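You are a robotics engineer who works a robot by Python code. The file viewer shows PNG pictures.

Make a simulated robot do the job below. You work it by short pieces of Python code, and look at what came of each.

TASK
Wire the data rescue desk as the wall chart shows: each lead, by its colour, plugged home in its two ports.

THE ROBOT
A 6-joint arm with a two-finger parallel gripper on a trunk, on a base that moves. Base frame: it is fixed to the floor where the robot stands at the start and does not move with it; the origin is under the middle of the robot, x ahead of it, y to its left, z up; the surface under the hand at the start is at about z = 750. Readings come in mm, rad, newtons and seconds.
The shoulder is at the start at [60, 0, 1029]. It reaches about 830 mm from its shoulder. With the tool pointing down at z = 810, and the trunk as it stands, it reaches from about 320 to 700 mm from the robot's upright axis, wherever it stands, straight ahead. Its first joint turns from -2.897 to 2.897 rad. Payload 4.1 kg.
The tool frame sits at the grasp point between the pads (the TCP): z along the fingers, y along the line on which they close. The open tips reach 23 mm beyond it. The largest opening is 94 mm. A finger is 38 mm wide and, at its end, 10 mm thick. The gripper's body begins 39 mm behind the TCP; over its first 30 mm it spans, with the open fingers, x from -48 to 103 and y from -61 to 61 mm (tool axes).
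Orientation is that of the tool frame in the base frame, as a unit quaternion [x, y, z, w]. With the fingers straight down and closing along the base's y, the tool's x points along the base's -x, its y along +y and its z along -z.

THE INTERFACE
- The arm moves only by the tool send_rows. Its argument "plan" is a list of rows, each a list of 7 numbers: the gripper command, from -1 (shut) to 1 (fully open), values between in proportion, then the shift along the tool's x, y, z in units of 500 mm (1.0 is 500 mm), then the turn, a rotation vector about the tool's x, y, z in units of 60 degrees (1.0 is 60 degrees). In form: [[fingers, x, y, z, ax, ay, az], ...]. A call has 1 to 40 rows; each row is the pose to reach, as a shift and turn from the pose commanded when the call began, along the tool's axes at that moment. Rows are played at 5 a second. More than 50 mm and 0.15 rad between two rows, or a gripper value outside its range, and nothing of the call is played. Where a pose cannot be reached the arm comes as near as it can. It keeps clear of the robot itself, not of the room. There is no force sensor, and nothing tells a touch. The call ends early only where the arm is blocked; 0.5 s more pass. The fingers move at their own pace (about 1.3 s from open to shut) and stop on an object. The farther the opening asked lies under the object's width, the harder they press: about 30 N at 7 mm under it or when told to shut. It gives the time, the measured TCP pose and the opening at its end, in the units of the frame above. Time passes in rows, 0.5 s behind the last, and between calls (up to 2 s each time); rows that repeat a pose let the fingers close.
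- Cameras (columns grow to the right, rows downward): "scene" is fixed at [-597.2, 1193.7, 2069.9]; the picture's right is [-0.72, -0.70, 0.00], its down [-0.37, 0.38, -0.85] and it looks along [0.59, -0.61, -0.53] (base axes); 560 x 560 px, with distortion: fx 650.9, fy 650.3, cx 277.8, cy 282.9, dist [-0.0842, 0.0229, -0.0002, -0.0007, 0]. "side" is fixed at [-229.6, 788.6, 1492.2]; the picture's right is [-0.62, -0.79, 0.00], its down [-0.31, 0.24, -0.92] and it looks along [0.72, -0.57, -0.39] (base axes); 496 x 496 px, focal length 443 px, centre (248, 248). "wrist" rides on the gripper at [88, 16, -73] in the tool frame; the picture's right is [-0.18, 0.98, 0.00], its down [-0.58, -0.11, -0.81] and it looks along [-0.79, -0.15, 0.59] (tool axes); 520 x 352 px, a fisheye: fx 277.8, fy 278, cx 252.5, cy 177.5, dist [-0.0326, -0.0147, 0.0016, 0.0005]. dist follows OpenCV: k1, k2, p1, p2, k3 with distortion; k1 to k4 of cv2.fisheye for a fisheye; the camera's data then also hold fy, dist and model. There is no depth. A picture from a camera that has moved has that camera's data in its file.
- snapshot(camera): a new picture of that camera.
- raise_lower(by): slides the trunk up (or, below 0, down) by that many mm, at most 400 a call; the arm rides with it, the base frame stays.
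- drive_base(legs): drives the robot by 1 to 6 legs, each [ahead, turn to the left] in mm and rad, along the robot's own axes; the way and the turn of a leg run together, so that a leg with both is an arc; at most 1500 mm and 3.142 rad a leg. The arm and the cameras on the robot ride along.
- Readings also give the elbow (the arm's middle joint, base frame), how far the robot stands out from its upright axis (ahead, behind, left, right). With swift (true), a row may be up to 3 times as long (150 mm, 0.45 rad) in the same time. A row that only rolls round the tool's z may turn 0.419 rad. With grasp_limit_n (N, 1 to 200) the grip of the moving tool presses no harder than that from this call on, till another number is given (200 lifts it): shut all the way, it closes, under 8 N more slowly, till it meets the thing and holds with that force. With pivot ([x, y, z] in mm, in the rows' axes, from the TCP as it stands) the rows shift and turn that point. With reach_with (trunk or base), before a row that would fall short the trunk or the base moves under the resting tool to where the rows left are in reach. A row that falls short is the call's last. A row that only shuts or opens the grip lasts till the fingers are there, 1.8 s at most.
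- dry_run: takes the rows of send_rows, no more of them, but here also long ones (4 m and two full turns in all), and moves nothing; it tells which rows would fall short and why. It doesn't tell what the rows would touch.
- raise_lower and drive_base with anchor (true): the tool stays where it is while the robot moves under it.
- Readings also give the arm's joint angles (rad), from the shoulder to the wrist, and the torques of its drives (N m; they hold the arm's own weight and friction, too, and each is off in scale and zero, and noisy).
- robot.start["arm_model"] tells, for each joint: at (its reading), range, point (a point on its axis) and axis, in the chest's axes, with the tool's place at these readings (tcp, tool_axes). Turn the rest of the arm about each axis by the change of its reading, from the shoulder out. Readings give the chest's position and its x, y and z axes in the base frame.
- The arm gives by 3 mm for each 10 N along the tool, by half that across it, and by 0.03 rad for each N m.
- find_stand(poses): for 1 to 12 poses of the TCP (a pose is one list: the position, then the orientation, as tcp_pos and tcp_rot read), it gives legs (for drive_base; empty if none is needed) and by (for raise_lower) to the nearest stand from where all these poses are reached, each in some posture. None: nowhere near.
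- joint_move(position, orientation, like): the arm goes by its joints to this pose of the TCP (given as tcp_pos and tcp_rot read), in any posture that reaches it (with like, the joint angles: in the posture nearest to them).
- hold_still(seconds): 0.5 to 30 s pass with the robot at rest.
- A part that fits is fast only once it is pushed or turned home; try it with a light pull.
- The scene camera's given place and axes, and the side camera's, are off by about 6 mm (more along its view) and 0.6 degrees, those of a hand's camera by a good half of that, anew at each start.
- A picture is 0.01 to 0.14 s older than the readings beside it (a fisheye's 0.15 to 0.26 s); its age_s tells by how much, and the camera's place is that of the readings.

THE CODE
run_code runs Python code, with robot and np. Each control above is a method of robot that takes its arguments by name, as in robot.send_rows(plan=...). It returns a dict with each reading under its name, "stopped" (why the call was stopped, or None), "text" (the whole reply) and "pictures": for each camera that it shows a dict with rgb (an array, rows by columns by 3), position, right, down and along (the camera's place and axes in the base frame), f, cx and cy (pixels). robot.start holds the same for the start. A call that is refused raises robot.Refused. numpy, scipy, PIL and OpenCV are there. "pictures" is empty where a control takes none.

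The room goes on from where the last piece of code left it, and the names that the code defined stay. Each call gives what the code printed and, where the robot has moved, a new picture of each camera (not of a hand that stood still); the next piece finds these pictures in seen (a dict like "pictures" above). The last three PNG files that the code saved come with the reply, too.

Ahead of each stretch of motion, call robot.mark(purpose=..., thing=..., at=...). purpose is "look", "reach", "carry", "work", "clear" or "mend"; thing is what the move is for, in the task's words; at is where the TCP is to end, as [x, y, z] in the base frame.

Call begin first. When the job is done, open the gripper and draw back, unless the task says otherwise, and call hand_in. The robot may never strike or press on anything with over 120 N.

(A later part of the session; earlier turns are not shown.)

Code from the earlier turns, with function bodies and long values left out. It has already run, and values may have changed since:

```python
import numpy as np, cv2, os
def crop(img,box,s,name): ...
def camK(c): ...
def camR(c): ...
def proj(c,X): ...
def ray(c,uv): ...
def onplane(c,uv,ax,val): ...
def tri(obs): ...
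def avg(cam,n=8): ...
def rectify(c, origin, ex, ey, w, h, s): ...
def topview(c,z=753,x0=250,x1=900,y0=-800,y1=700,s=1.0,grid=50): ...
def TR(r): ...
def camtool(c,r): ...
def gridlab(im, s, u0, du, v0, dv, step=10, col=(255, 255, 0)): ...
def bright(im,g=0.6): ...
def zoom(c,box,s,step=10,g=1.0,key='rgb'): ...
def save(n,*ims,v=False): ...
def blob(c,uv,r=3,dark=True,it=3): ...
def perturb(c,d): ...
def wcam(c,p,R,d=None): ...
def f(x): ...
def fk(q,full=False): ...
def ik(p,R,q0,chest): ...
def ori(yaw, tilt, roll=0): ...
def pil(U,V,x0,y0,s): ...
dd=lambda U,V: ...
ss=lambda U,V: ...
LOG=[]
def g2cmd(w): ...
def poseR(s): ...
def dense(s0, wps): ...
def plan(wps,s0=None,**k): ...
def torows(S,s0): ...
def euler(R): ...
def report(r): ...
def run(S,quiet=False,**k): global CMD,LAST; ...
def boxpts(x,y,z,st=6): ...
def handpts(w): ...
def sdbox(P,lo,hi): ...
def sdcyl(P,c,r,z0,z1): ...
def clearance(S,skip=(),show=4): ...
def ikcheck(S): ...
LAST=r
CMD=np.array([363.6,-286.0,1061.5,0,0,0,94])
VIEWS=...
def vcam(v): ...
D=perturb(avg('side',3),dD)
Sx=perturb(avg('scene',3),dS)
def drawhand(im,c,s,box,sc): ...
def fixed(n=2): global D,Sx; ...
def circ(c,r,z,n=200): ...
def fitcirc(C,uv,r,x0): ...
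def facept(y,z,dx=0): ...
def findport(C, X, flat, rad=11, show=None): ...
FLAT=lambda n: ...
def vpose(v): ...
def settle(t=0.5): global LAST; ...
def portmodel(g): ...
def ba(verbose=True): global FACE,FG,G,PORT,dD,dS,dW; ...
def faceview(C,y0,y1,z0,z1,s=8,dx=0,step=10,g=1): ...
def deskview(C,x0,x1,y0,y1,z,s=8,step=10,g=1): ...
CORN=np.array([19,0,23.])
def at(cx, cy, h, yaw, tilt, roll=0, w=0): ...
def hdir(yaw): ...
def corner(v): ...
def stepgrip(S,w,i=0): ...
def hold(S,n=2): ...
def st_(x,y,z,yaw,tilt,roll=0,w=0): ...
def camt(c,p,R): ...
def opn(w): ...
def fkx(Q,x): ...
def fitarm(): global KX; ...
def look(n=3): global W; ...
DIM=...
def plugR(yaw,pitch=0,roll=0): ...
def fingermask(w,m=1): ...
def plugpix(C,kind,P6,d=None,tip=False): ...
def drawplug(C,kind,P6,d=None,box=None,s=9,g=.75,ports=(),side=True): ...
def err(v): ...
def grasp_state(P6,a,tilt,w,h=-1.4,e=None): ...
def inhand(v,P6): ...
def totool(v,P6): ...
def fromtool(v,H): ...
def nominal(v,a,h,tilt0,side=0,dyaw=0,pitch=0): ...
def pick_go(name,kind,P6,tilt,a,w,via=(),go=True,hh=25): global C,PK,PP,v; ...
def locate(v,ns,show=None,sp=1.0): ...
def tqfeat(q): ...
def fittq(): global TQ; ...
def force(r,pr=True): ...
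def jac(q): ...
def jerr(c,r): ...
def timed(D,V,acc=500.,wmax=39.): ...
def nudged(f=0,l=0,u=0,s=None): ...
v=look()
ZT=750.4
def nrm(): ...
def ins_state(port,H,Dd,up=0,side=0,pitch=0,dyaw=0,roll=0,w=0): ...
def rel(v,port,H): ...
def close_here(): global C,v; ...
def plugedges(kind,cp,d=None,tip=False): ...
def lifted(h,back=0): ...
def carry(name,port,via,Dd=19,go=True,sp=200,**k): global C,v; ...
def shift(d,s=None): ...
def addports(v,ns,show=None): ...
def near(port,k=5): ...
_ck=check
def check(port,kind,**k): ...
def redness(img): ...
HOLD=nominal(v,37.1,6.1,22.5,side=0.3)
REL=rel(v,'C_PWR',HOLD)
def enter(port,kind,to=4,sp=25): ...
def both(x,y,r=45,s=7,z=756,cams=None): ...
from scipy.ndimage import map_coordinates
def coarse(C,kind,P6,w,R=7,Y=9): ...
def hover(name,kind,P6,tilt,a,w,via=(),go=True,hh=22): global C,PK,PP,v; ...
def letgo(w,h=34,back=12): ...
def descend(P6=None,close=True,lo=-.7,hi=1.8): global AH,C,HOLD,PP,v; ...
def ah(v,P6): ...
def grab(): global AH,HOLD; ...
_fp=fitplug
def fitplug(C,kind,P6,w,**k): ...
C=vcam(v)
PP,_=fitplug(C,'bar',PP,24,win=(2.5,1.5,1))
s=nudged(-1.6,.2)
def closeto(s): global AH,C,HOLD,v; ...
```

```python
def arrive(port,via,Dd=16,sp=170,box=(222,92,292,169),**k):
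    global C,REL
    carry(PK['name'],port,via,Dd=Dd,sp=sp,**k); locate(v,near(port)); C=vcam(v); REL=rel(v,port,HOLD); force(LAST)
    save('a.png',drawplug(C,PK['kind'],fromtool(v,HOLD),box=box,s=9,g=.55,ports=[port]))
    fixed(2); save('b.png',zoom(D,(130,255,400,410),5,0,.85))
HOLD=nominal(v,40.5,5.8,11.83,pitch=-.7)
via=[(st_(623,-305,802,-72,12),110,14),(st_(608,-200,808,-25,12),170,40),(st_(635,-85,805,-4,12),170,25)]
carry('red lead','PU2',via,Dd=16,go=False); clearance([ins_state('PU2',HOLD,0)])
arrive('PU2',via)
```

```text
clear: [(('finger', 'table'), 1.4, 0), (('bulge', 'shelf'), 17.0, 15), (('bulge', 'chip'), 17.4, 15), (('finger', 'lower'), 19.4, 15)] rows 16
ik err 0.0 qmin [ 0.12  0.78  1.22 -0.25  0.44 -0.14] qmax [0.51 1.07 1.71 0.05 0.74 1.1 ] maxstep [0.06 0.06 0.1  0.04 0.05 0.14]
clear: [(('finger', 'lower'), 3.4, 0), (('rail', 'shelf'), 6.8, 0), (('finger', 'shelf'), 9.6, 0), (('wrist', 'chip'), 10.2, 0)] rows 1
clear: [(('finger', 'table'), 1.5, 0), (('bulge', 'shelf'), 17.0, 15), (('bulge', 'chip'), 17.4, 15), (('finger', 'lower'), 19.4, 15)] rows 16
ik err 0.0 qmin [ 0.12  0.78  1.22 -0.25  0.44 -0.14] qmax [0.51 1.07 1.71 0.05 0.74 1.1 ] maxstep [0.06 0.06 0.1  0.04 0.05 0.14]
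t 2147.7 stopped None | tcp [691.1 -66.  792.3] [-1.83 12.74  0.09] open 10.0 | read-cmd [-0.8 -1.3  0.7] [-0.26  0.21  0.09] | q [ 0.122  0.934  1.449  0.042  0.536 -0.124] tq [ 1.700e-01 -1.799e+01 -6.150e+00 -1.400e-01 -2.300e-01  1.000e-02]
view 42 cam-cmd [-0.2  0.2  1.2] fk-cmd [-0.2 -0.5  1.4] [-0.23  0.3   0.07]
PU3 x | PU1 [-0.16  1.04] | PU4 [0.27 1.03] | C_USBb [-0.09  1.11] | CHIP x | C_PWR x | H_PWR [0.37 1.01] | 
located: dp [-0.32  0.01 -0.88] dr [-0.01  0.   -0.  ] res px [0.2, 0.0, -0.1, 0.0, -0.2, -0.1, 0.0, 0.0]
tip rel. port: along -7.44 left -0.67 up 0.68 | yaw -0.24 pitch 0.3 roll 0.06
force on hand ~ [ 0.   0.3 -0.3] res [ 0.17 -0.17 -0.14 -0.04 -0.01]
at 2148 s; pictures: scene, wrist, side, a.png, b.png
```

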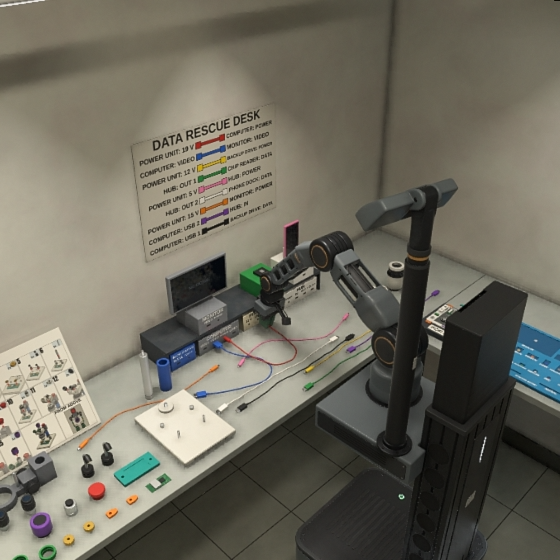

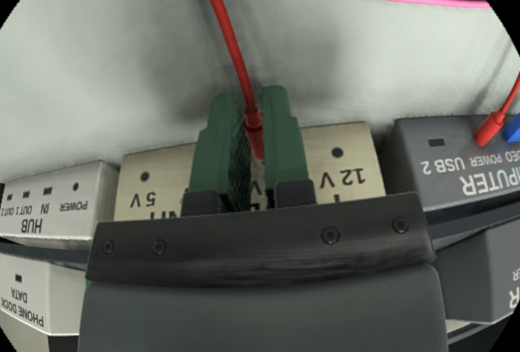

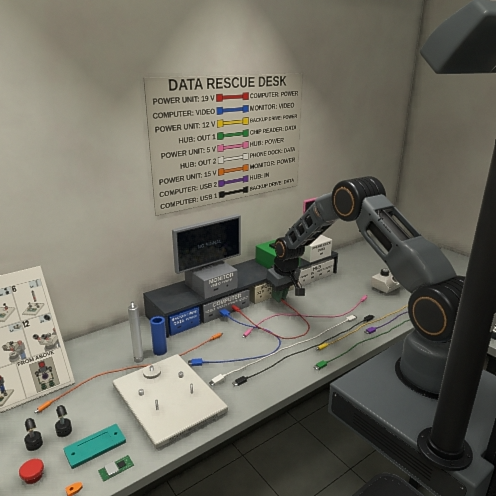

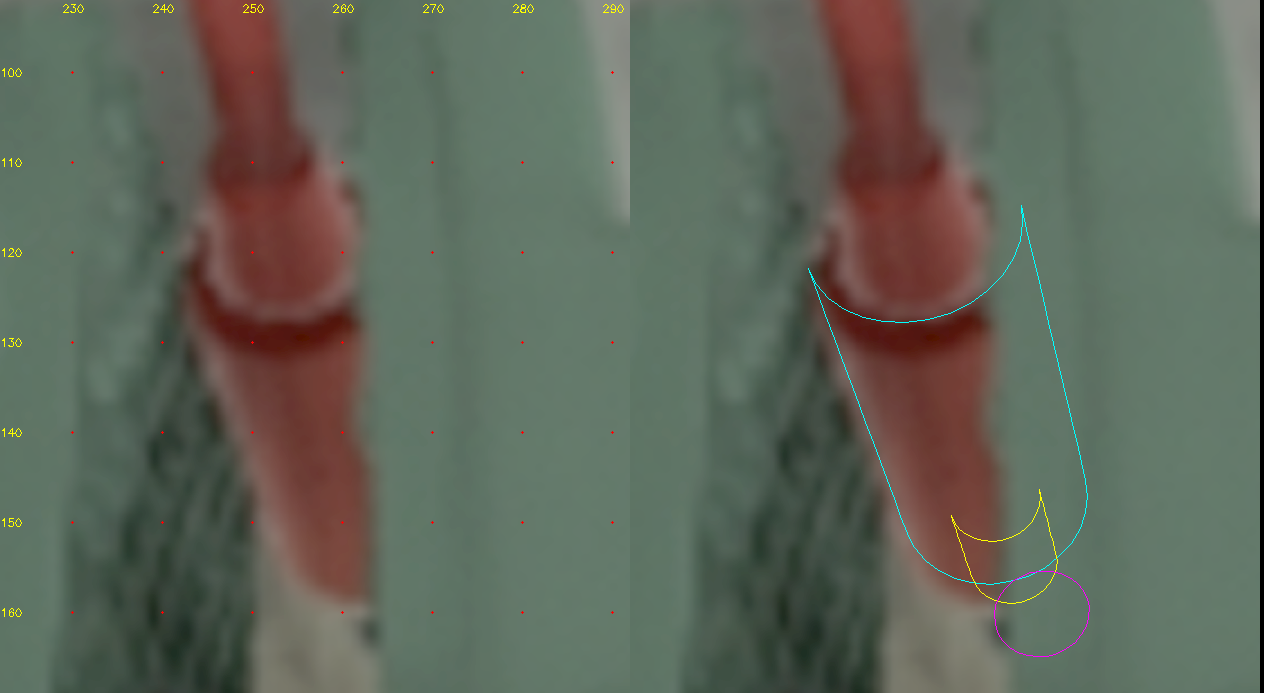

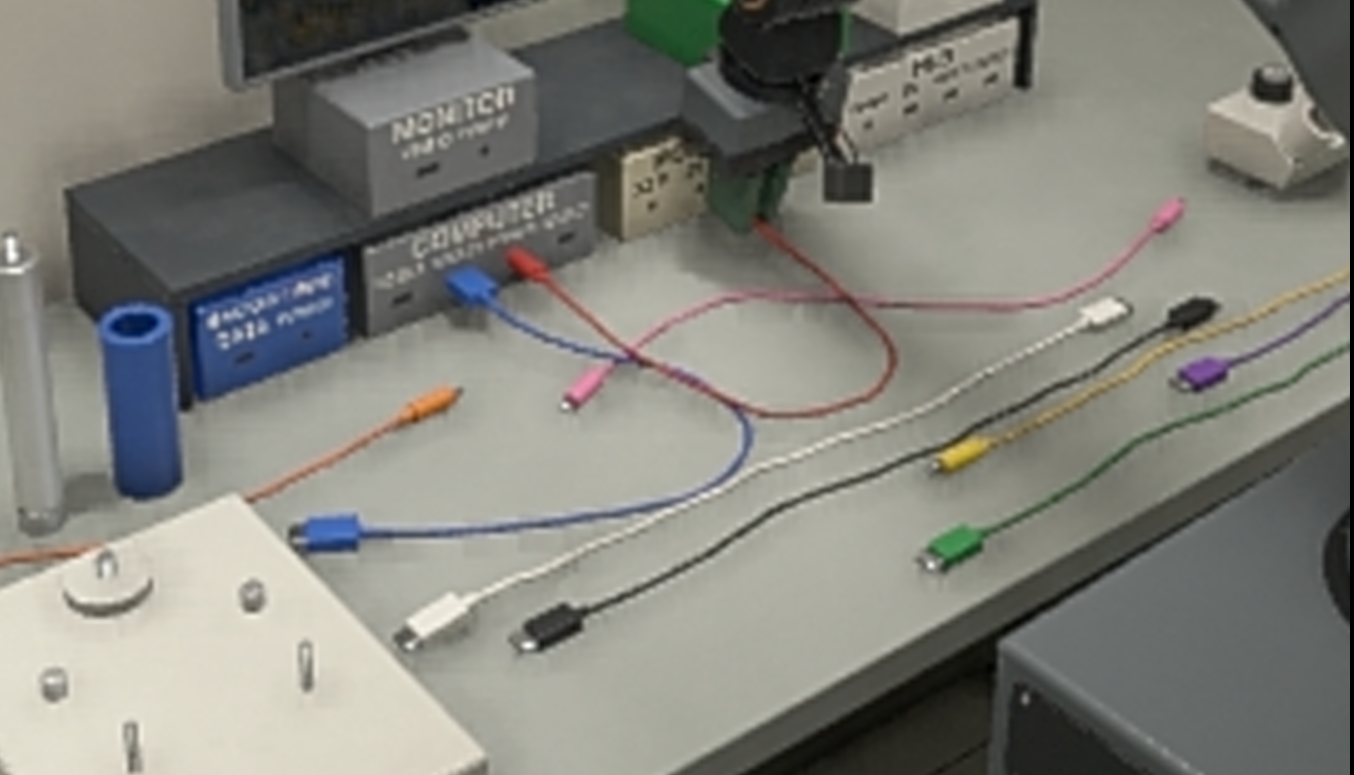

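```python
HOLD=nominal(v,41.6,6.5,11.83,pitch=-.7,side=-.1); REL=rel(v,'PU2',HOLD)
BOX=(222,92,292,169)
def check(port,kind,box=None):
    _ck(port,kind,box=box or BOX)
    if REL[0]>-1: LOG[-1][1]['contact']=LOG[-2][1]['contact']=True
enter('PU2','bar',to=5)
```

```text
tip rel. port: along -6.36 left -0.77 up 1.4 | yaw -0.24 pitch 0.3 roll 0.06
t 2149.2 stopped None | tcp [699.6 -64.9 791.6] [-1.62 12.17 -0.06] open 10.0 | read-cmd [-3.7 -0.7  1.4] [-0.05 -0.36 -0.06] | q [ 0.117  0.967  1.388  0.035  0.576 -0.115] tq [ -0.25 -18.54  -8.68  -0.03  -1.21  -0.04]
view 43 cam-cmd [-2.6  0.7  0.6] fk-cmd [-2.4  0.4  0.5] [-0.1  -0.4   0.04]
PU3 x | PU1 [ 0.79 -0.09] | PU4 [ 1.36 -0.03] | C_USBb [ 0.97 -0.12] | CHIP x | C_PWR x | H_PWR [1.66 0.02] | 
located: dp [-0.41 -0.98  0.28] dr [ 0.   -0.   -0.02] res px [0.3, -0.0, -0.1, -0.0, -0.2, 0.1, -0.1, -0.0]
tip rel. port: along 2.53 left -0.04 up -0.17 | yaw -0.12 pitch -0.4 roll 0.04
force on hand ~ [-7.   0.3  1.7] res [-0.25 -0.38 -2.56  0.07 -1.  ]
at 2149 s; pictures: scene, wrist, side, a.png
```

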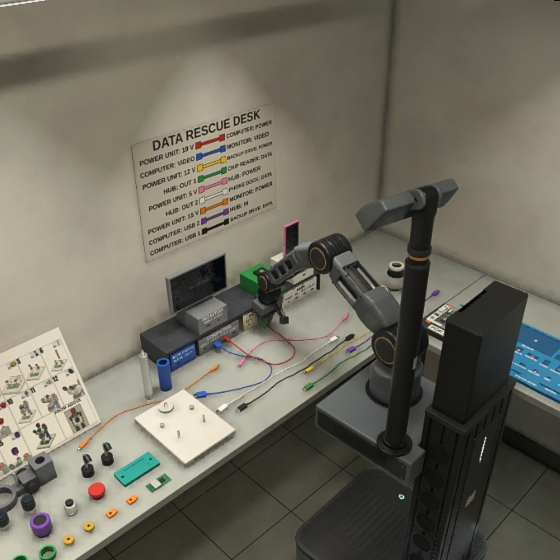

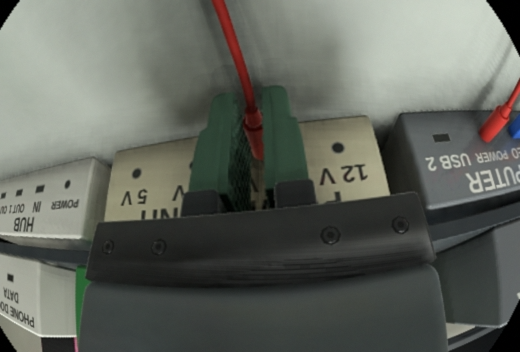

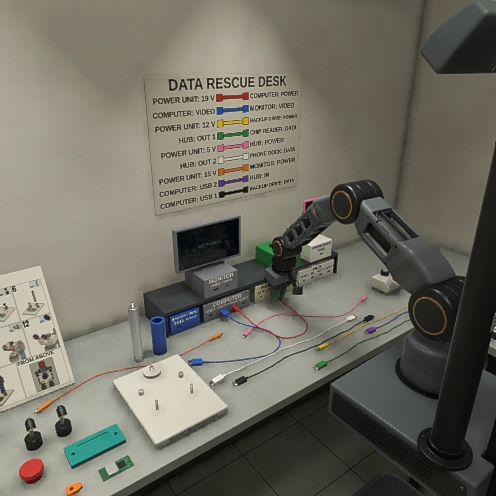

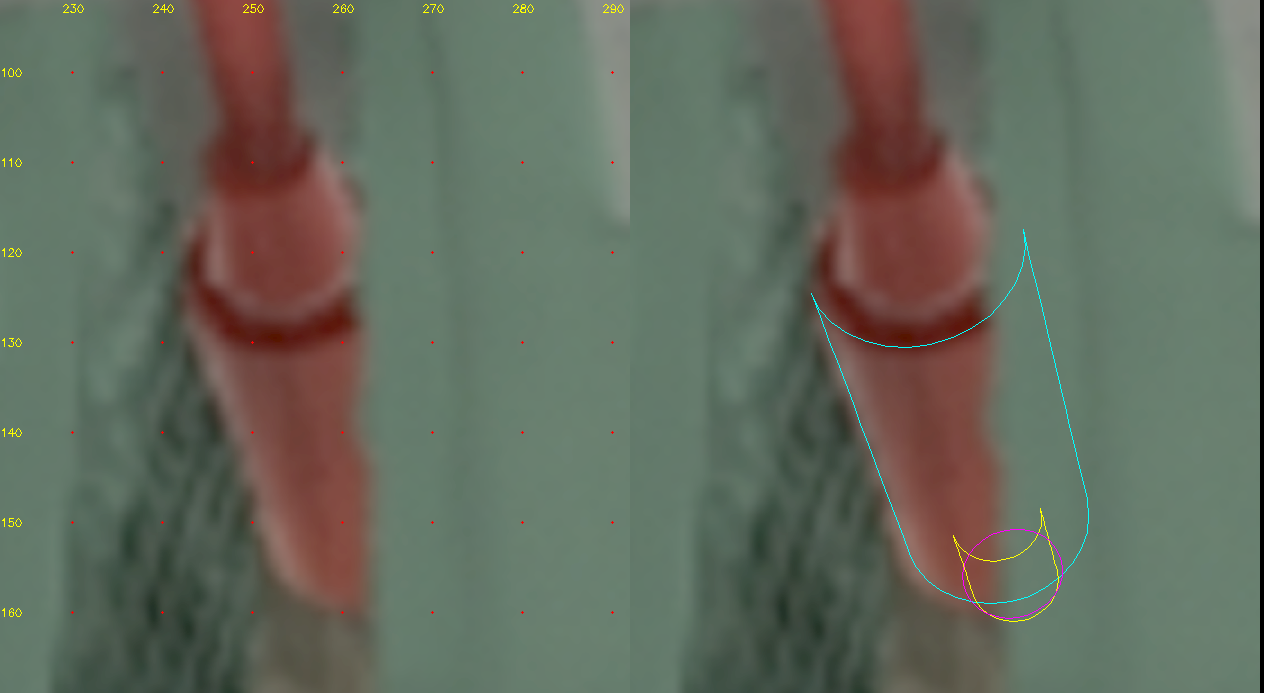

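```python
run(plan([(shift([11.5,0,.3]),20,0)]),quiet=True); check('PU2','bar')
```

```text
t 2150.6 stopped None | tcp [707.3 -64.5 792.3] [-1.6  11.25  0.16] open 10.0 | read-cmd [-7.5  0.   1.8] [-0.02 -1.28  0.16] | q [ 0.117  0.995  1.33   0.031  0.621 -0.112] tq [ -0.96 -21.51 -12.49  -0.03  -3.74   0.03]
view 44 cam-cmd [-8.2 -0.2  0.6] fk-cmd [-6.2 -0.3 -0.2] [-0.05 -1.27  0.05]
PU3 x | PU1 [-0.2   0.14] | PU4 [1.37 0.25] | C_USBb [-0.69  0.12] | CHIP x | C_PWR x | H_PWR [2.17 0.27] | 
located: dp [-1.39 -0.16  0.64] dr [ 0.01 -0.   -0.02] res px [0.2, 0.0, -0.1, -0.0, -0.1, 0.1, -0.1, -0.0]
tip rel. port: along 8.89 left -0.03 up -0.75 | yaw -0.07 pitch -1.27 roll 0.05
force on hand ~ [-20.5   0.9   3.6] res [-0.96 -3.06 -6.26  0.07 -3.55]
at 2151 s; pictures: scene, wrist, side, a.png
```

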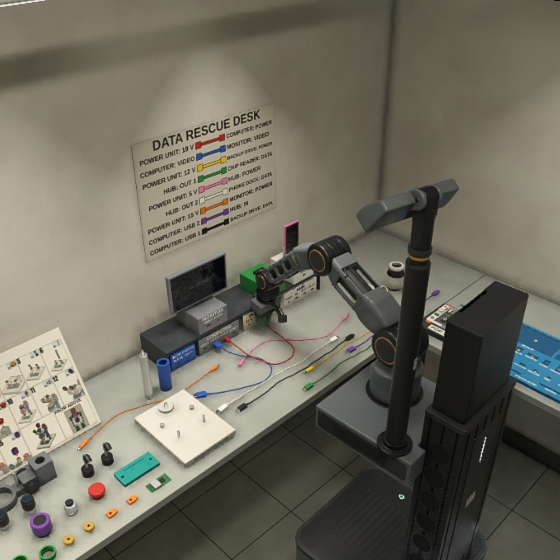

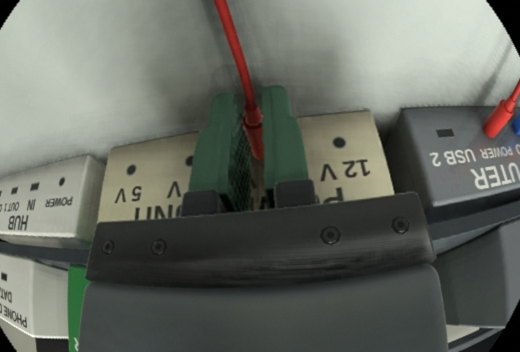

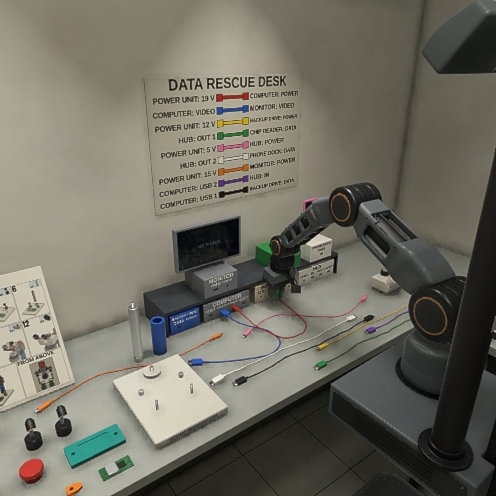

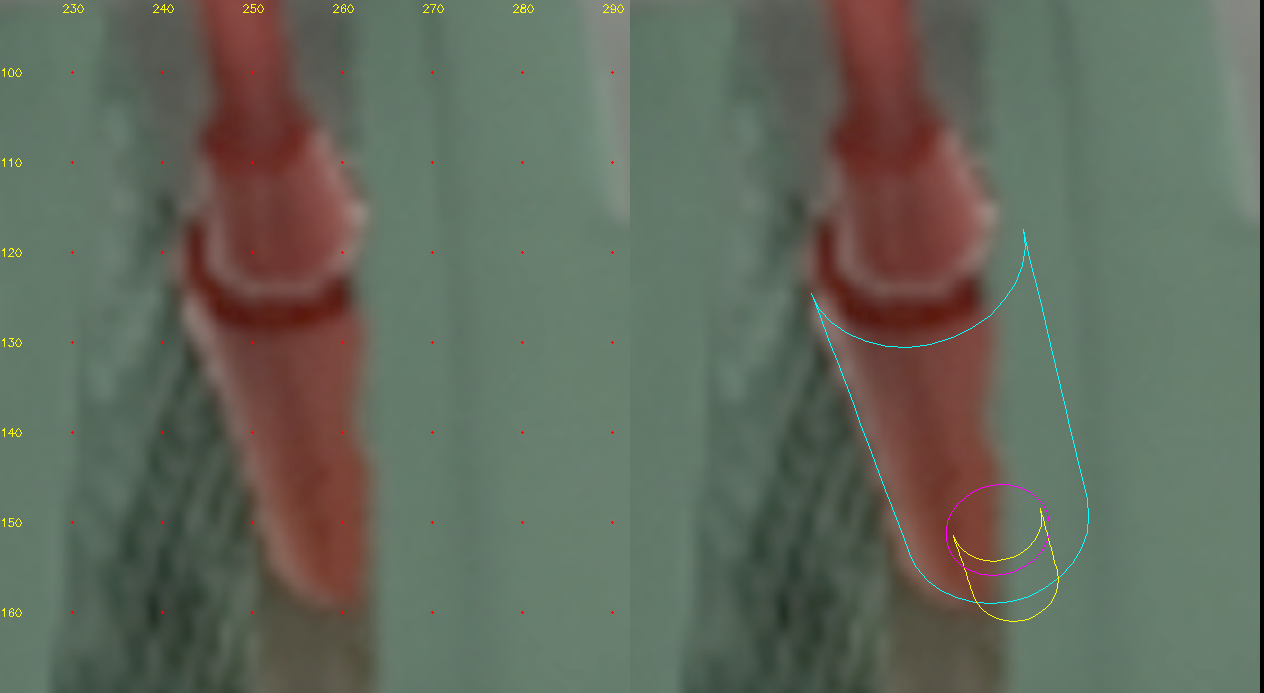

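```python
def pull(port,F=4.5):
    f=force(LAST,False)@nrm(); run(plan([(shift([-(F-f)*.353,0,0]),30,0)]),quiet=True); check(port,PK['kind'])
pull('PU2')
Cv=vcam(VIEWS[40]); Pp,_=fitplug(Cv,'bar',coarse(Cv,'bar',[541,-318,755.9,-78,0,0],24),24,win=(2,1.5,1))
fixed(3); save('b.png',bright(topview(Sx,754,330,800,-620,420,1.4),.85),bright(topview(D,754,330,800,-620,420,1.4),.85),v=True); save('c.png',drawplug(Cv,'bar',Pp,s=7))
```

```text
t 2151.8 stopped None | tcp [706.6 -65.6 791.4] [-1.48 12.63  0.16] open 10.0 | read-cmd [ 0.6 -1.3  0.9] [0.09 0.1  0.16] | q [ 0.119  0.977  1.367  0.037  0.579 -0.119] tq [  0.79 -18.55  -5.51  -0.17   0.59   0.  ]
view 45 cam-cmd [-0.3 -0.3  0.2] fk-cmd [-0.  -1.1  0.6] [-0.07  0.06  0.03]
PU3 x | PU1 [-0.34  0.51] | PU4 [-0.81  0.64] | C_USBb [0.37 0.47] | CHIP x | C_PWR x | H_PWR [-1.1   0.64] | 
located: dp [ 0.68  0.35 -0.93] dr [ 0.01  0.   -0.02] res px [0.2, 0.0, -0.0, -0.1, -0.2, 0.1, -0.0, -0.0]
tip rel. port: along 8.82 left -0.06 up -0.64 | yaw -0.09 pitch 0.06 roll 0.04
force on hand ~ [ 4.8  0.7 -2.8] res [ 0.79 -0.27  0.68 -0.07  0.81]
plug [ 542.62 -317.05  755.9   -76.25    0.      0.  ] {} {'sidea': (12, 0.15), 'sideb': (12, -0.3), 'front': (14, -0.03)}
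at 2152 s; pictures: scene, wrist, side, a.png, b.png, c.png
```

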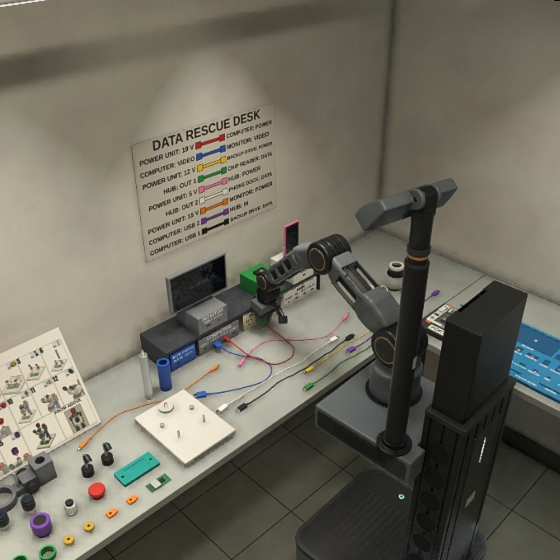

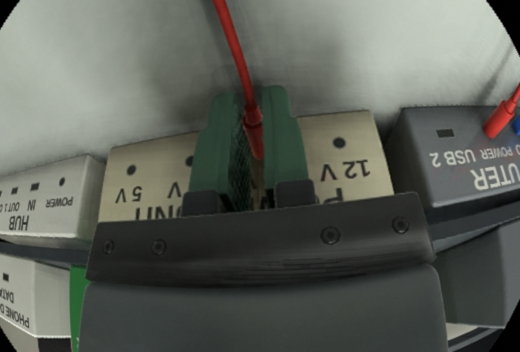

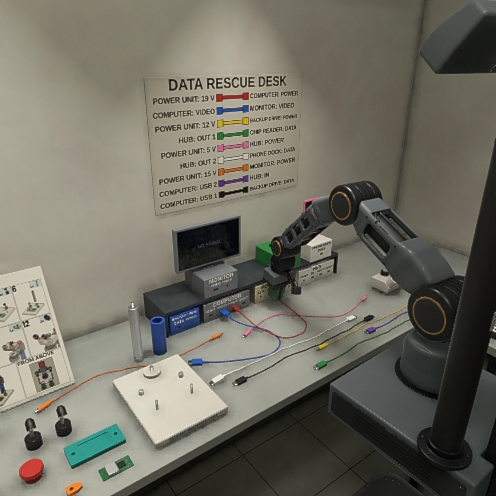

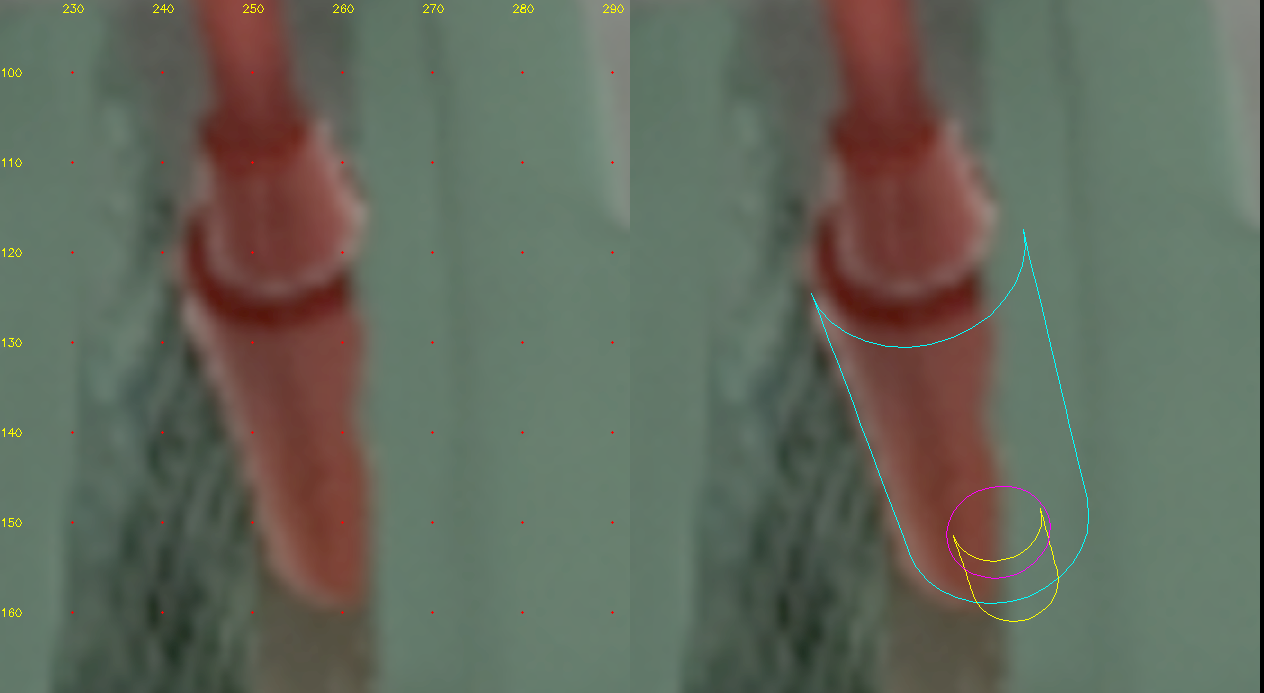

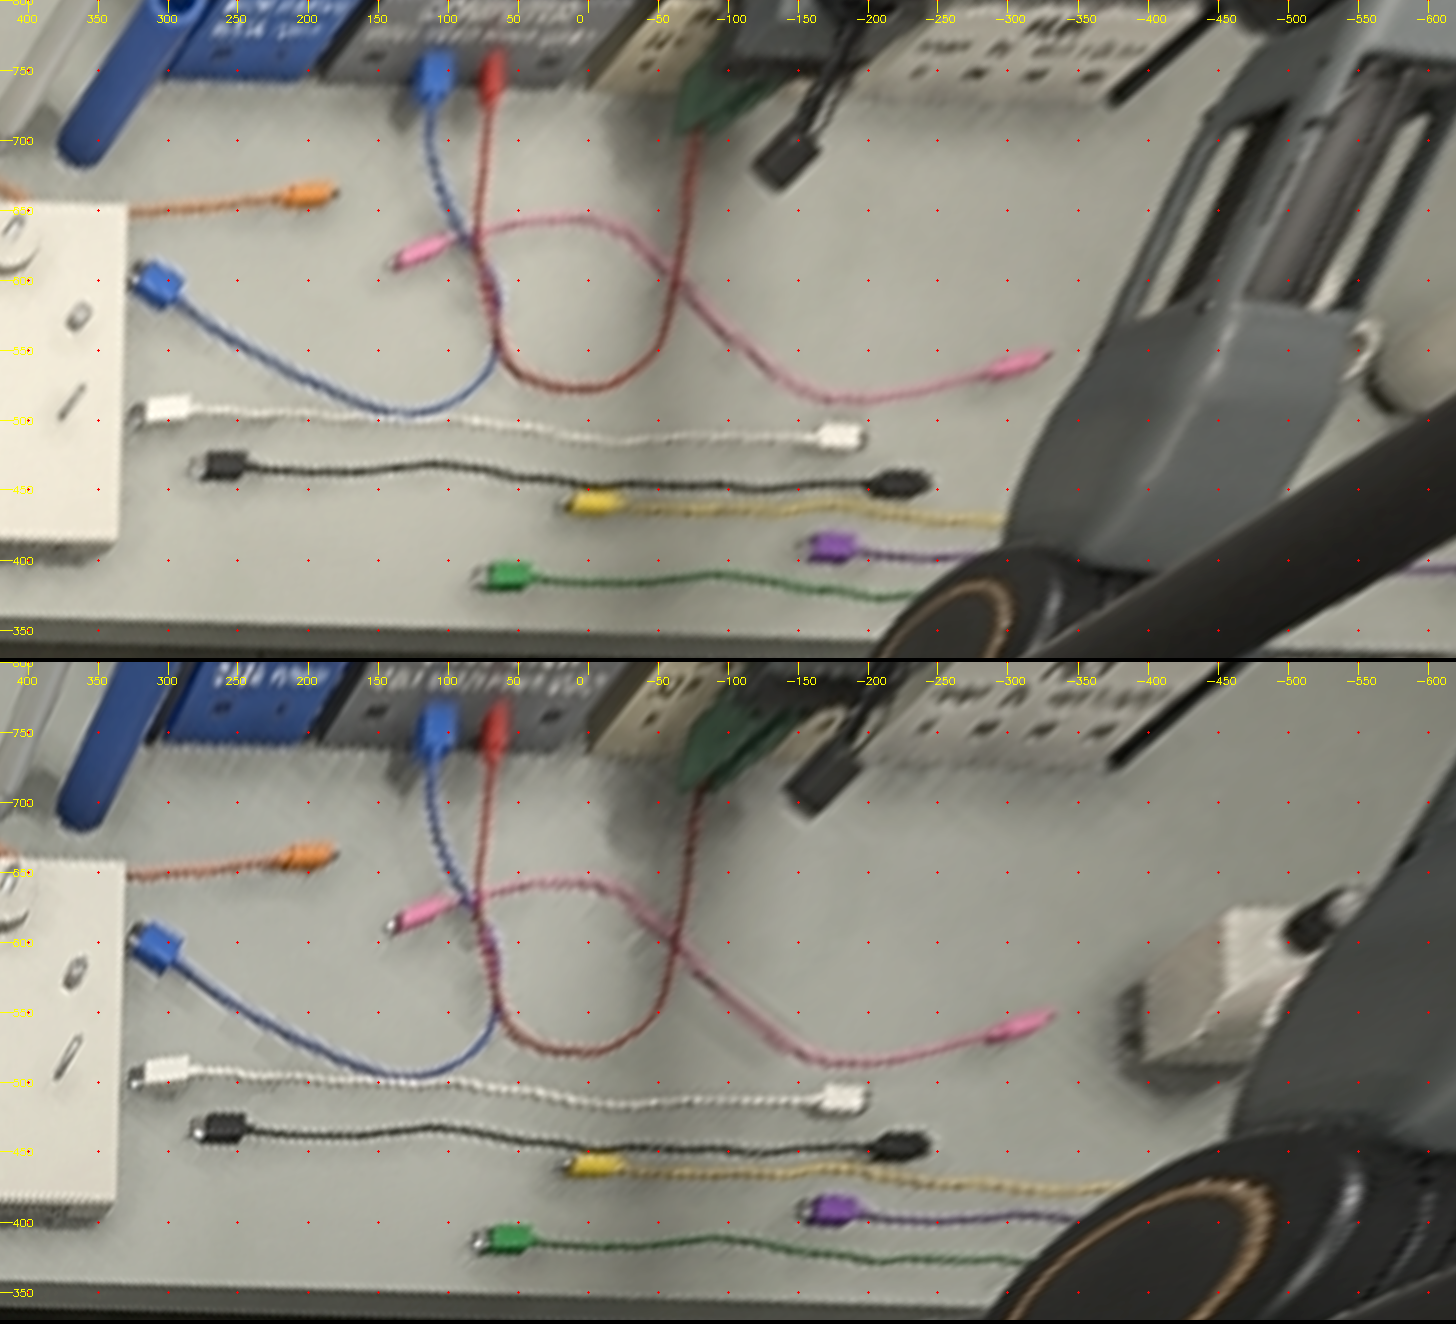

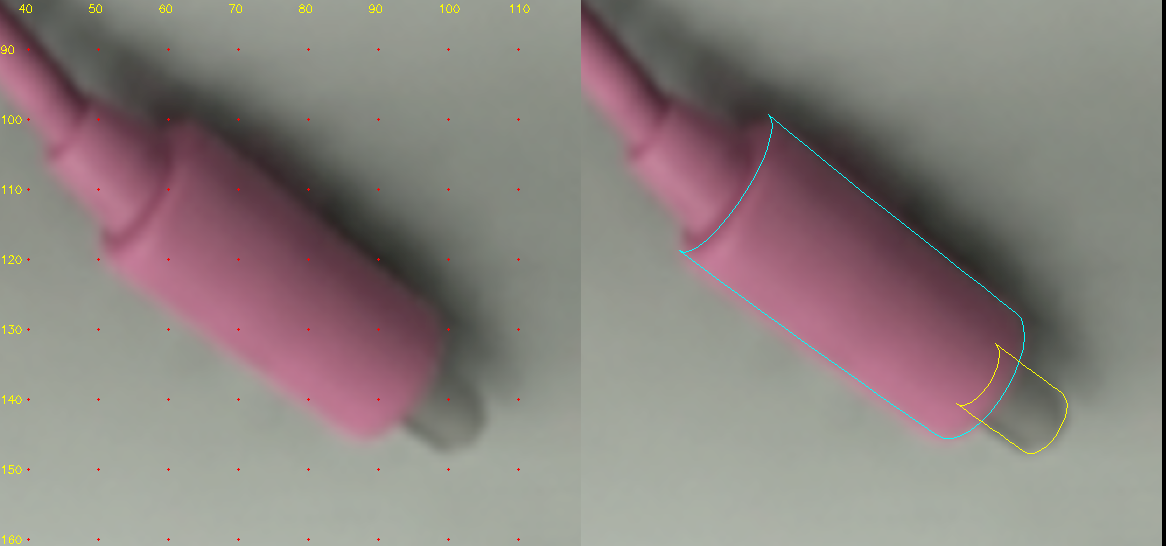

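```python
for s in [st_(660,-520,930,-82,38),st_(660,-540,900,-82,38),st_(650,-560,900,-80,45),st_(650,-560,860,-80,45),st_(640,-580,930,-75,45)]:
    print(s[:5],end=' '); ikcheck(plan([(st_(600,-350,850,-70,25),200,0),(s,200,0)]))
```

```text
[ 660. -520.  930.  -82.   38.] ik err 15.6 qmin [ 0.13  0.82  0.03 -0.55  0.44 -0.1 ] qmax [0.67 1.59 1.56 0.03 1.22 1.08] maxstep [0.05 0.41 0.62 0.08 0.34 0.19]
[ 660. -540.  900.  -82.   38.] ik err 26.0 qmin [ 0.13  0.82  0.49 -0.55  0.44 -0.1 ] qmax [0.69 1.31 1.56 0.03 0.92 1.08] maxstep [0.05 0.19 0.39 0.08 0.15 0.15]
[ 650. -560.  900.  -80.   45.] ik err 18.0 qmin [ 0.13  0.82  0.03 -0.65  0.44 -0.1 ] qmax [0.72 1.63 1.56 0.03 1.03 1.11] maxstep [0.05 0.38 0.6  0.13 0.27 0.23]
[ 650. -560.  860.  -80.   45.] ik err 102.1 qmin [ 0.13  0.82  0.22 -0.69  0.44 -0.1 ] qmax [0.72 1.52 1.56 0.03 0.86 1.15] maxstep [0.05 0.21 0.4  0.08 0.13 0.15]
[ 640. -580.  930.  -75.   45.] ik err 18.3 qmin [ 0.13  0.82  0.03 -0.59  0.44 -0.1 ] qmax [0.76 1.62 1.56 0.03 1.03 1.08] maxstep [0.05 0.38 0.54 0.13 0.28 0.22]
at 2152 s; pictures: none, as the robot has not moved
```

```python
for s in [st_(660,-540,880,-45,40),st_(660,-550,860,-50,45),st_(655,-560,880,-50,50),st_(640,-540,900,-55,42),st_(600,-540,920,-65,40)]:
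    print(s[:5],end=' '); S=plan([(st_(600,-350,850,-70,25),200,0),(s,200,0)]); ikcheck(S); clearance(S[-8:])
```

```text
[ 660. -540.  880.  -45.   40.] ik err 0.0 qmin [ 0.13  0.82  0.52 -0.53  0.44 -0.1 ] qmax [0.79 1.32 1.56 0.03 0.6  1.03] maxstep [0.05 0.11 0.22 0.16 0.06 0.25]
clear: [(('finger', 'bino'), 5.9, 1), (('cam', 'bino'), 26.8, 7), (('rail', 'bino'), 48.8, 2), (('rail', 'tube'), 61.5, 7)] rows 8
[ 660. -550.  860.  -50.   45.] ik err 0.0 qmin [ 0.13  0.82  0.57 -0.56  0.4  -0.1 ] qmax [0.79 1.34 1.56 0.03 0.57 1.04] maxstep [0.05 0.11 0.2  0.14 0.04 0.22]
clear: [(('cam', 'bino'), -3.2, 7), (('finger', 'bino'), 4.8, 1), (('rail', 'bino'), 40.7, 5), (('rail', 'tube'), 45.6, 7)] rows 8
[ 655. -560.  880.  -50.   50.] ik err 0.0 qmin [ 0.13  0.82  0.68 -0.61  0.31 -0.1 ] qmax [0.8  1.27 1.56 0.03 0.57 1.05] maxstep [0.05 0.09 0.17 0.17 0.06 0.22]
clear: [(('finger', 'bino'), 3.6, 1), (('cam', 'bino'), 7.0, 7), (('rail', 'bino'), 47.3, 2), (('rail', 'tube'), 47.7, 7)] rows 8
[ 640. -540.  900.  -55.   42.] ik err 0.0 qmin [ 0.13  0.82  0.77 -0.54  0.44 -0.1 ] qmax [0.78 1.17 1.56 0.03 0.57 1.05] maxstep [0.05 0.08 0.16 0.09 0.04 0.17]
clear: [(('finger', 'bino'), 5.4, 1), (('cam', 'bino'), 39.1, 4), (('rail', 'bino'), 53.5, 2), (('finger', 'table'), 66.8, 0)] rows 8
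[ 600. -540.  920.  -65.   40.] ik err 0.0 qmin [ 0.13  0.82  0.95 -0.55  0.44 -0.1 ] qmax [0.8  1.03 1.56 0.03 0.57 1.06] maxstep [0.05 0.05 0.12 0.08 0.04 0.15]
clear: [(('finger', 'bino'), 5.1, 1), (('finger', 'tube'), 53.8, 7), (('cam', 'bino'), 55.4, 4), (('rail', 'bino'), 59.4, 2)] rows 8
at 2152 s; pictures: none, as the robot has not moved
```

```python
def pick(name,kind,P6,tilt,a,w,via=(),go=True,hh=25):
    global v,C,PP,PK,AH
    P6=np.array(P6,float); g=grasp_state(P6,a,tilt,w,h=-1.5); hv=g.copy(); hv[2]+=hh; hv[:3]-=3*hdir(P6[3])
    S=stepgrip(plan(list(via)+[(hv,200,12),(g,55,0)]),w); cl=clearance(S,skip=('table',)); e=ikcheck(S)
    if not go: return S
    PK=dict(name=name,kind=kind,tilt=tilt,a=a,w=w); assert e<1 and cl>0
    robot.mark(purpose='reach',thing=name,at=g[:3].tolist()); run(S,quiet=True); settle(); v=look(); C=vcam(v); force(LAST)
    PP,_=fitplug(C,kind,coarse(C,kind,P6,w,R=5,Y=6),w,win=(2,1.5,1)); AH=ah(v,PP); save('a.png',drawplug(C,kind,PP,s=9))
via=[letgo(24),(st_(600,-200,840,-45,18,0,24),220,50)]
pick('pink lead','bar',Pp,22.5,37.8,24,via=via)
fixed(3); save('b.png',zoom(D,(205,270,305,335),11,0,.7))
```

```text
clear: [(('finger', 'lower'), 8.7, 0), (('finger', 'shelf'), 13.1, 0), (('bulge', 'chip'), 14.7, 1), (('rail', 'chip'), 16.3, 0)] rows 14
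ik err 0.0 qmin [ 0.12  0.69  1.39 -0.87  0.37 -0.12] qmax [0.52 0.95 1.83 0.04 0.59 1.61] maxstep [0.04 0.07 0.08 0.12 0.05 0.21]
t 2156.4 stopped None | tcp [ 534.5 -289.9  778.7] [-76.32  22.52   0.09] open 24.0 | read-cmd [-1.2 -1.1  1.3] [-0.06  0.02  0.09] | q [ 0.518  0.817  1.799 -0.864  0.372  1.602] tq [  0.12 -15.68  -4.98  -0.19   0.07  -0.04]
view 46 cam-cmd [-1.4 -2.1  1.7] fk-cmd [-0.9 -1.3  2.4] [ 0.07 -0.06  0.09]
force on hand ~ [0.1 0.2 0.2] res [ 0.12  0.1  -0.05  0.09  0.03]
plug [ 541.31 -321.29  755.9   -77.96    0.      0.  ] {} {'sidea': (12, 0.23), 'sideb': (12, -0.16), 'front': (14, 0.01)}
a,side,h,tilt,dyaw [40.61 -1.2   4.56 22.44 -1.78] corner z 751.34
at 2156 s; pictures: scene, wrist, side, a.png, b.png
```

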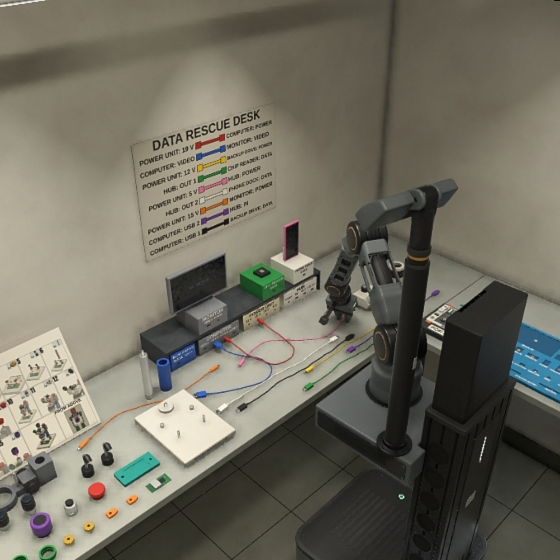

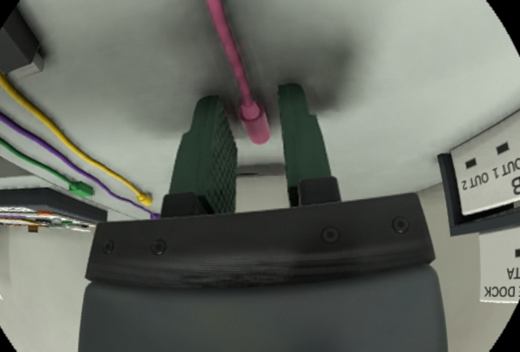

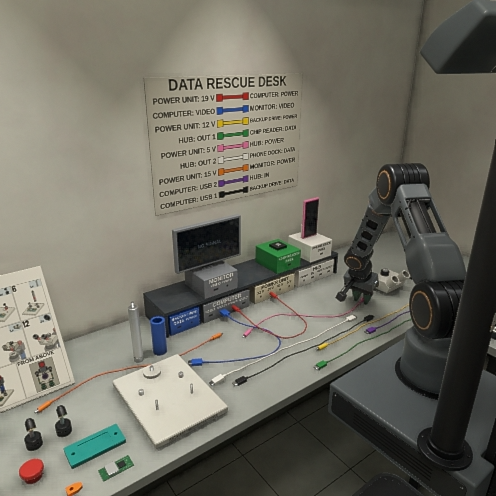

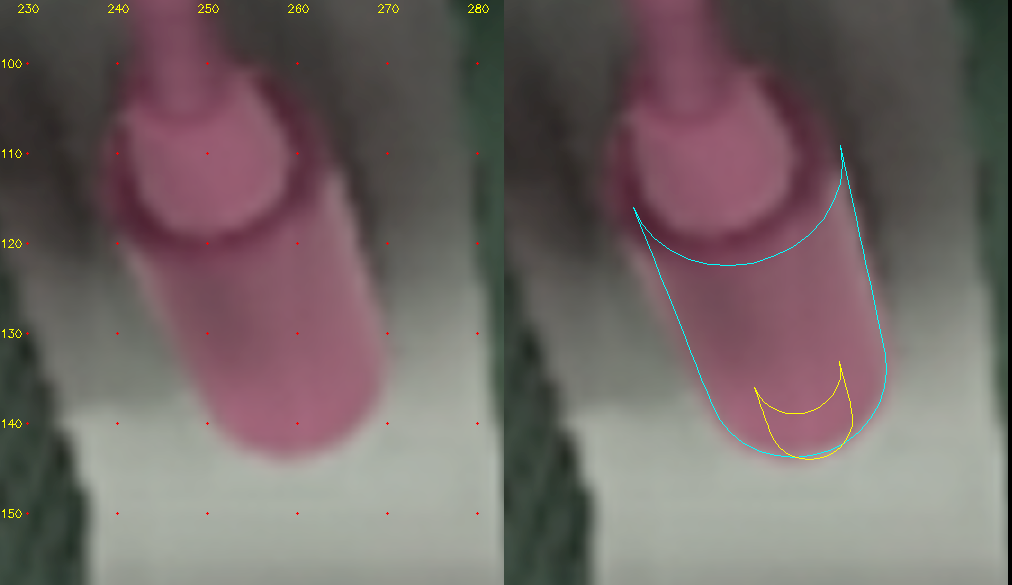

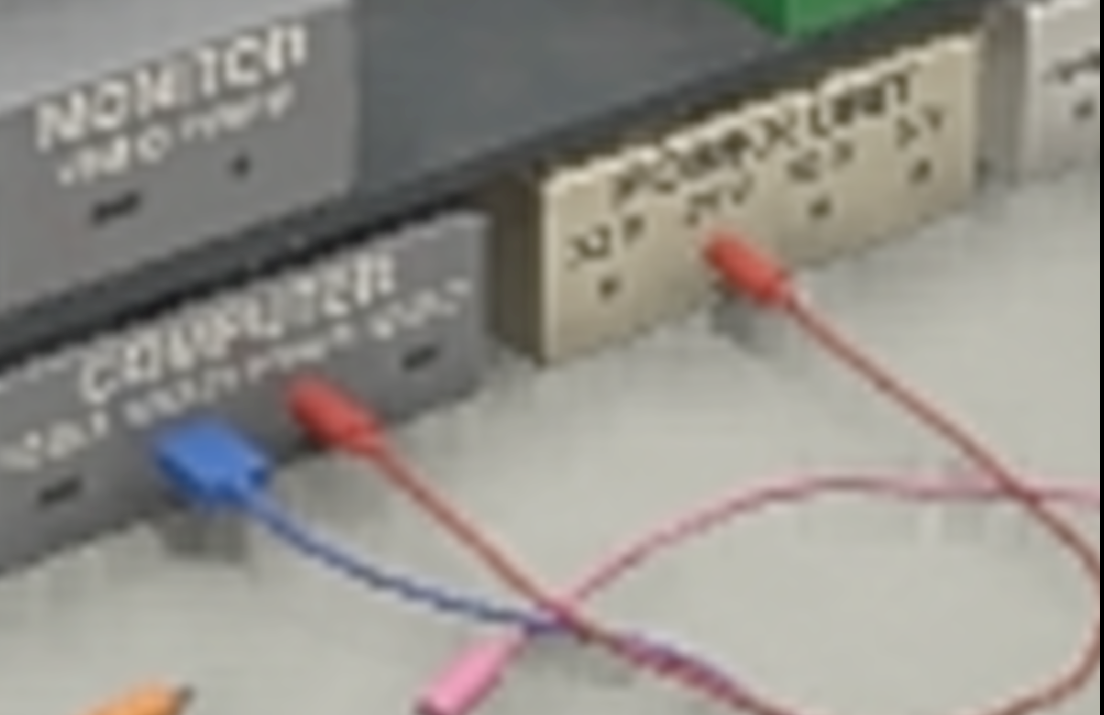

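```python
def ondesk(v,z=None):
    # the finger corner rests on the desk: take the height from that
    v['dp']=np.zeros(3); p,R=vpose(v); v['dp']=np.array([0,0,(ZT-.25 if z is None else z)-(p+R@CORN)[2]]); print('dz',v['dp'][2].round(2))
def closeto(s):
    global v,C,HOLD,AH,PP
    k=PK; s=s.copy(); s[6]=0; o=s.copy(); o[6]=CMD[6]
    run([s] if np.allclose(o,CMD) else [o,s],quiet=True); settle(); v=look(); force(LAST); ondesk(v); C=vcam(v)
    AH=ah(v,PP); HOLD=nominal(v,AH[0],AH[2],AH[3]); refit(pitch=False)
def refit(pitch=False,free=(0,),box=(225,85,290,170),win=(2.5,1.5,1)):
    # slide the plug along its own axis in the grip until its front and rear edges match
    global HOLD,AH
    kind=PK['kind']; best=[]; img=np.sqrt(np.clip(cv2.GaussianBlur(C['rgbf'],(0,0),.6),0,None)+4); M=fingermask(LAST['opening'])
    for da in np.arange(-5,5.01,.1):
        E=dict(plugpix(C,kind,fromtool(v,nominal(v,AH[0]+da,AH[2],AH[3])),DIM[kind])); e=E['front']; U=e[1:-1]; T=e[2:]-e[:-2]; T/=np.linalg.norm(T,axis=1,keepdims=True); N=np.c_[-T[:,1],T[:,0]]
        ij=np.round(U).astype(int); ok=M[ij[:,1],ij[:,0]]==0
        sm=lambda A:np.stack([map_coordinates(img[...,c],[A[:,1],A[:,0]],order=3) for c in range(3)],-1)
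        best.append((np.linalg.norm(sm(U+.5*N)-sm(U-.5*N),axis=1)[ok].mean() if ok.any() else 0,da))
    g,da=max(best); AH[0]+=da; HOLD=nominal(v,AH[0],AH[2],AH[3]); print('refit da',round(da,1),'g',round(g,2),'-> a',AH[0].round(2),'h',AH[2].round(2),'tilt',AH[3].round(2))
    save('a.png',drawplug(C,kind,fromtool(v,HOLD),s=8,box=box))
s=nudged(2.4,-.8,-1.6); s[3]-=1.2
closeto(s)
```

```text
t 2157.7 stopped None | tcp [ 535.  -292.6  779. ] [-7.733e+01  2.240e+01  6.000e-02] open 10.0 | read-cmd [-0.5 -1.2  3.2] [ 0.13 -0.1   0.06] | q [ 0.522  0.822  1.791 -0.853  0.38   1.604] tq [ -0.13 -14.63  -4.77  -0.31  -0.24   0.04]
view 47 cam-cmd [-0.7 -1.   2.3] fk-cmd [-1.4 -1.2  3.2] [ 0.22 -0.16  0.05]
force on hand ~ [-1.6  0.8  3.4] res [-0.13  1.2   0.17 -0.02 -0.28]
dz -0.42
a,side,h,tilt,dyaw [38.42  0.7   5.75 22.34 -0.72] corner z 750.15
refit da -1.9 g 1.63 -> a 36.52 h 5.75 tilt 22.34
at 2158 s; pictures: scene, wrist, side, a.png
```

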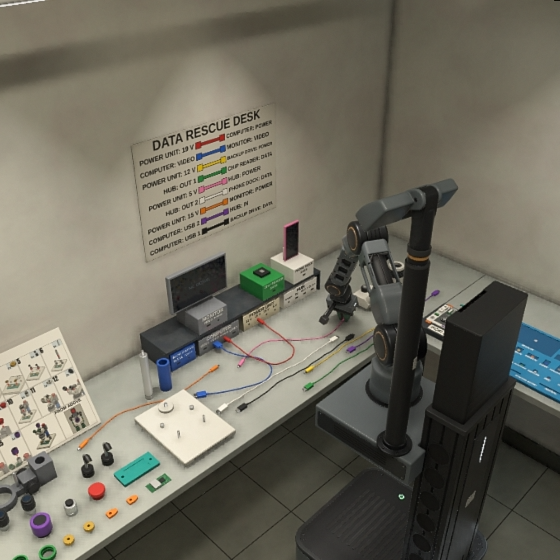

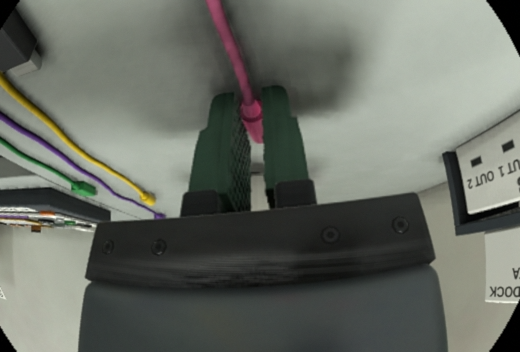

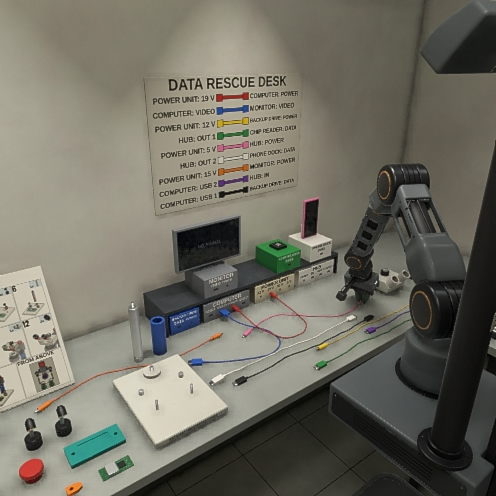

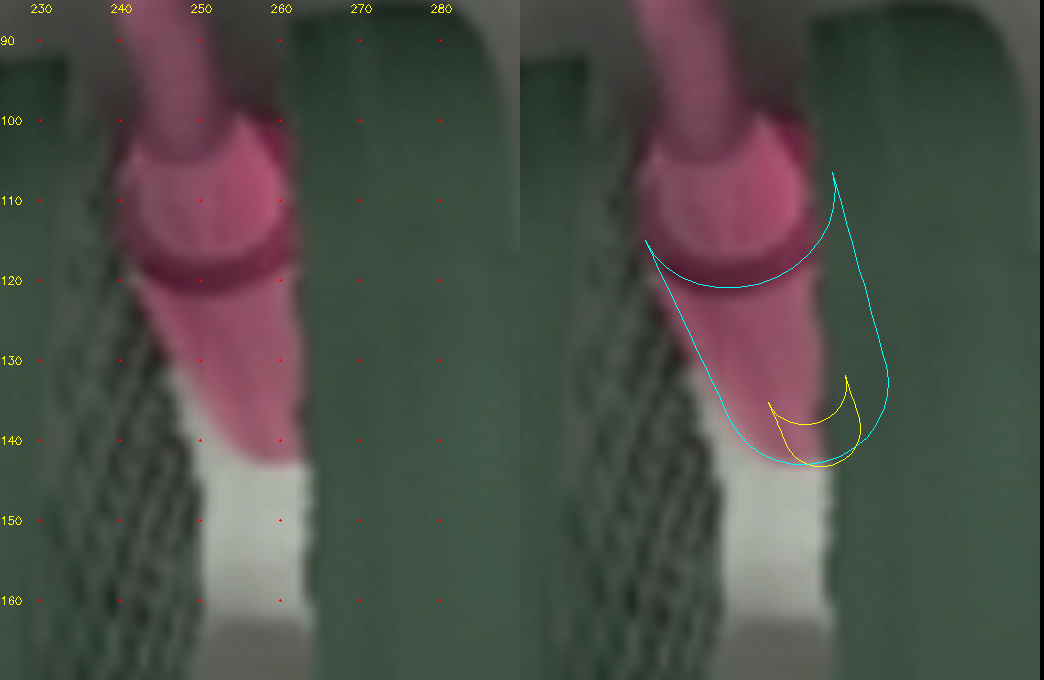

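```python
HOLD=nominal(v,37.0,5.75,22.34)
T=st_(652,-548,903,-52,44)
S=plan([(st_(560,-296,806,-72,23),110,14),(st_(648,-350,830,-68,28),150,40),(st_(657,-460,868,-60,38),120,40),(T,110,0)],acc=350); clearance(S); ikcheck(S)
robot.mark(purpose='work',thing='pink lead',at=T[:3].tolist()); run(S,quiet=True); settle(); v=look()
fixed(3); save('b.png',bright(topview(Sx,754,330,800,-620,420,1.4),.85),bright(topview(D,754,330,800,-620,420,1.4),.85),v=True)
```

```text
clear: [(('finger', 'table'), 2.1, 0), (('cam', 'bino'), 25.3, 11), (('finger', 'bino'), 31.3, 4), (('rail', 'bino'), 34.8, 7)] rows 16
ik err 0.0 qmin [ 0.51  0.8   0.65 -0.84  0.39  0.24] qmax [ 0.79  1.23  1.78 -0.17  0.55  1.58] maxstep [0.03 0.05 0.12 0.09 0.04 0.13]
t 2161.8 stopped None | tcp [ 651.  -547.2  903.1] [-51.86  44.07  -0.13] open 10.2 | read-cmd [-1.   0.8  0.1] [ 0.14  0.07 -0.13] | q [ 0.785  1.218  0.675 -0.176  0.489  0.239] tq [  0.1  -21.49  -8.61  -0.31  -0.81   0.04]
view 48 cam-cmd [-0.5  0.6  1.3] fk-cmd [0.2 1.2 0.3] [0.31 0.11 0.05]
at 2162 s; pictures: scene, wrist, side, b.png
```

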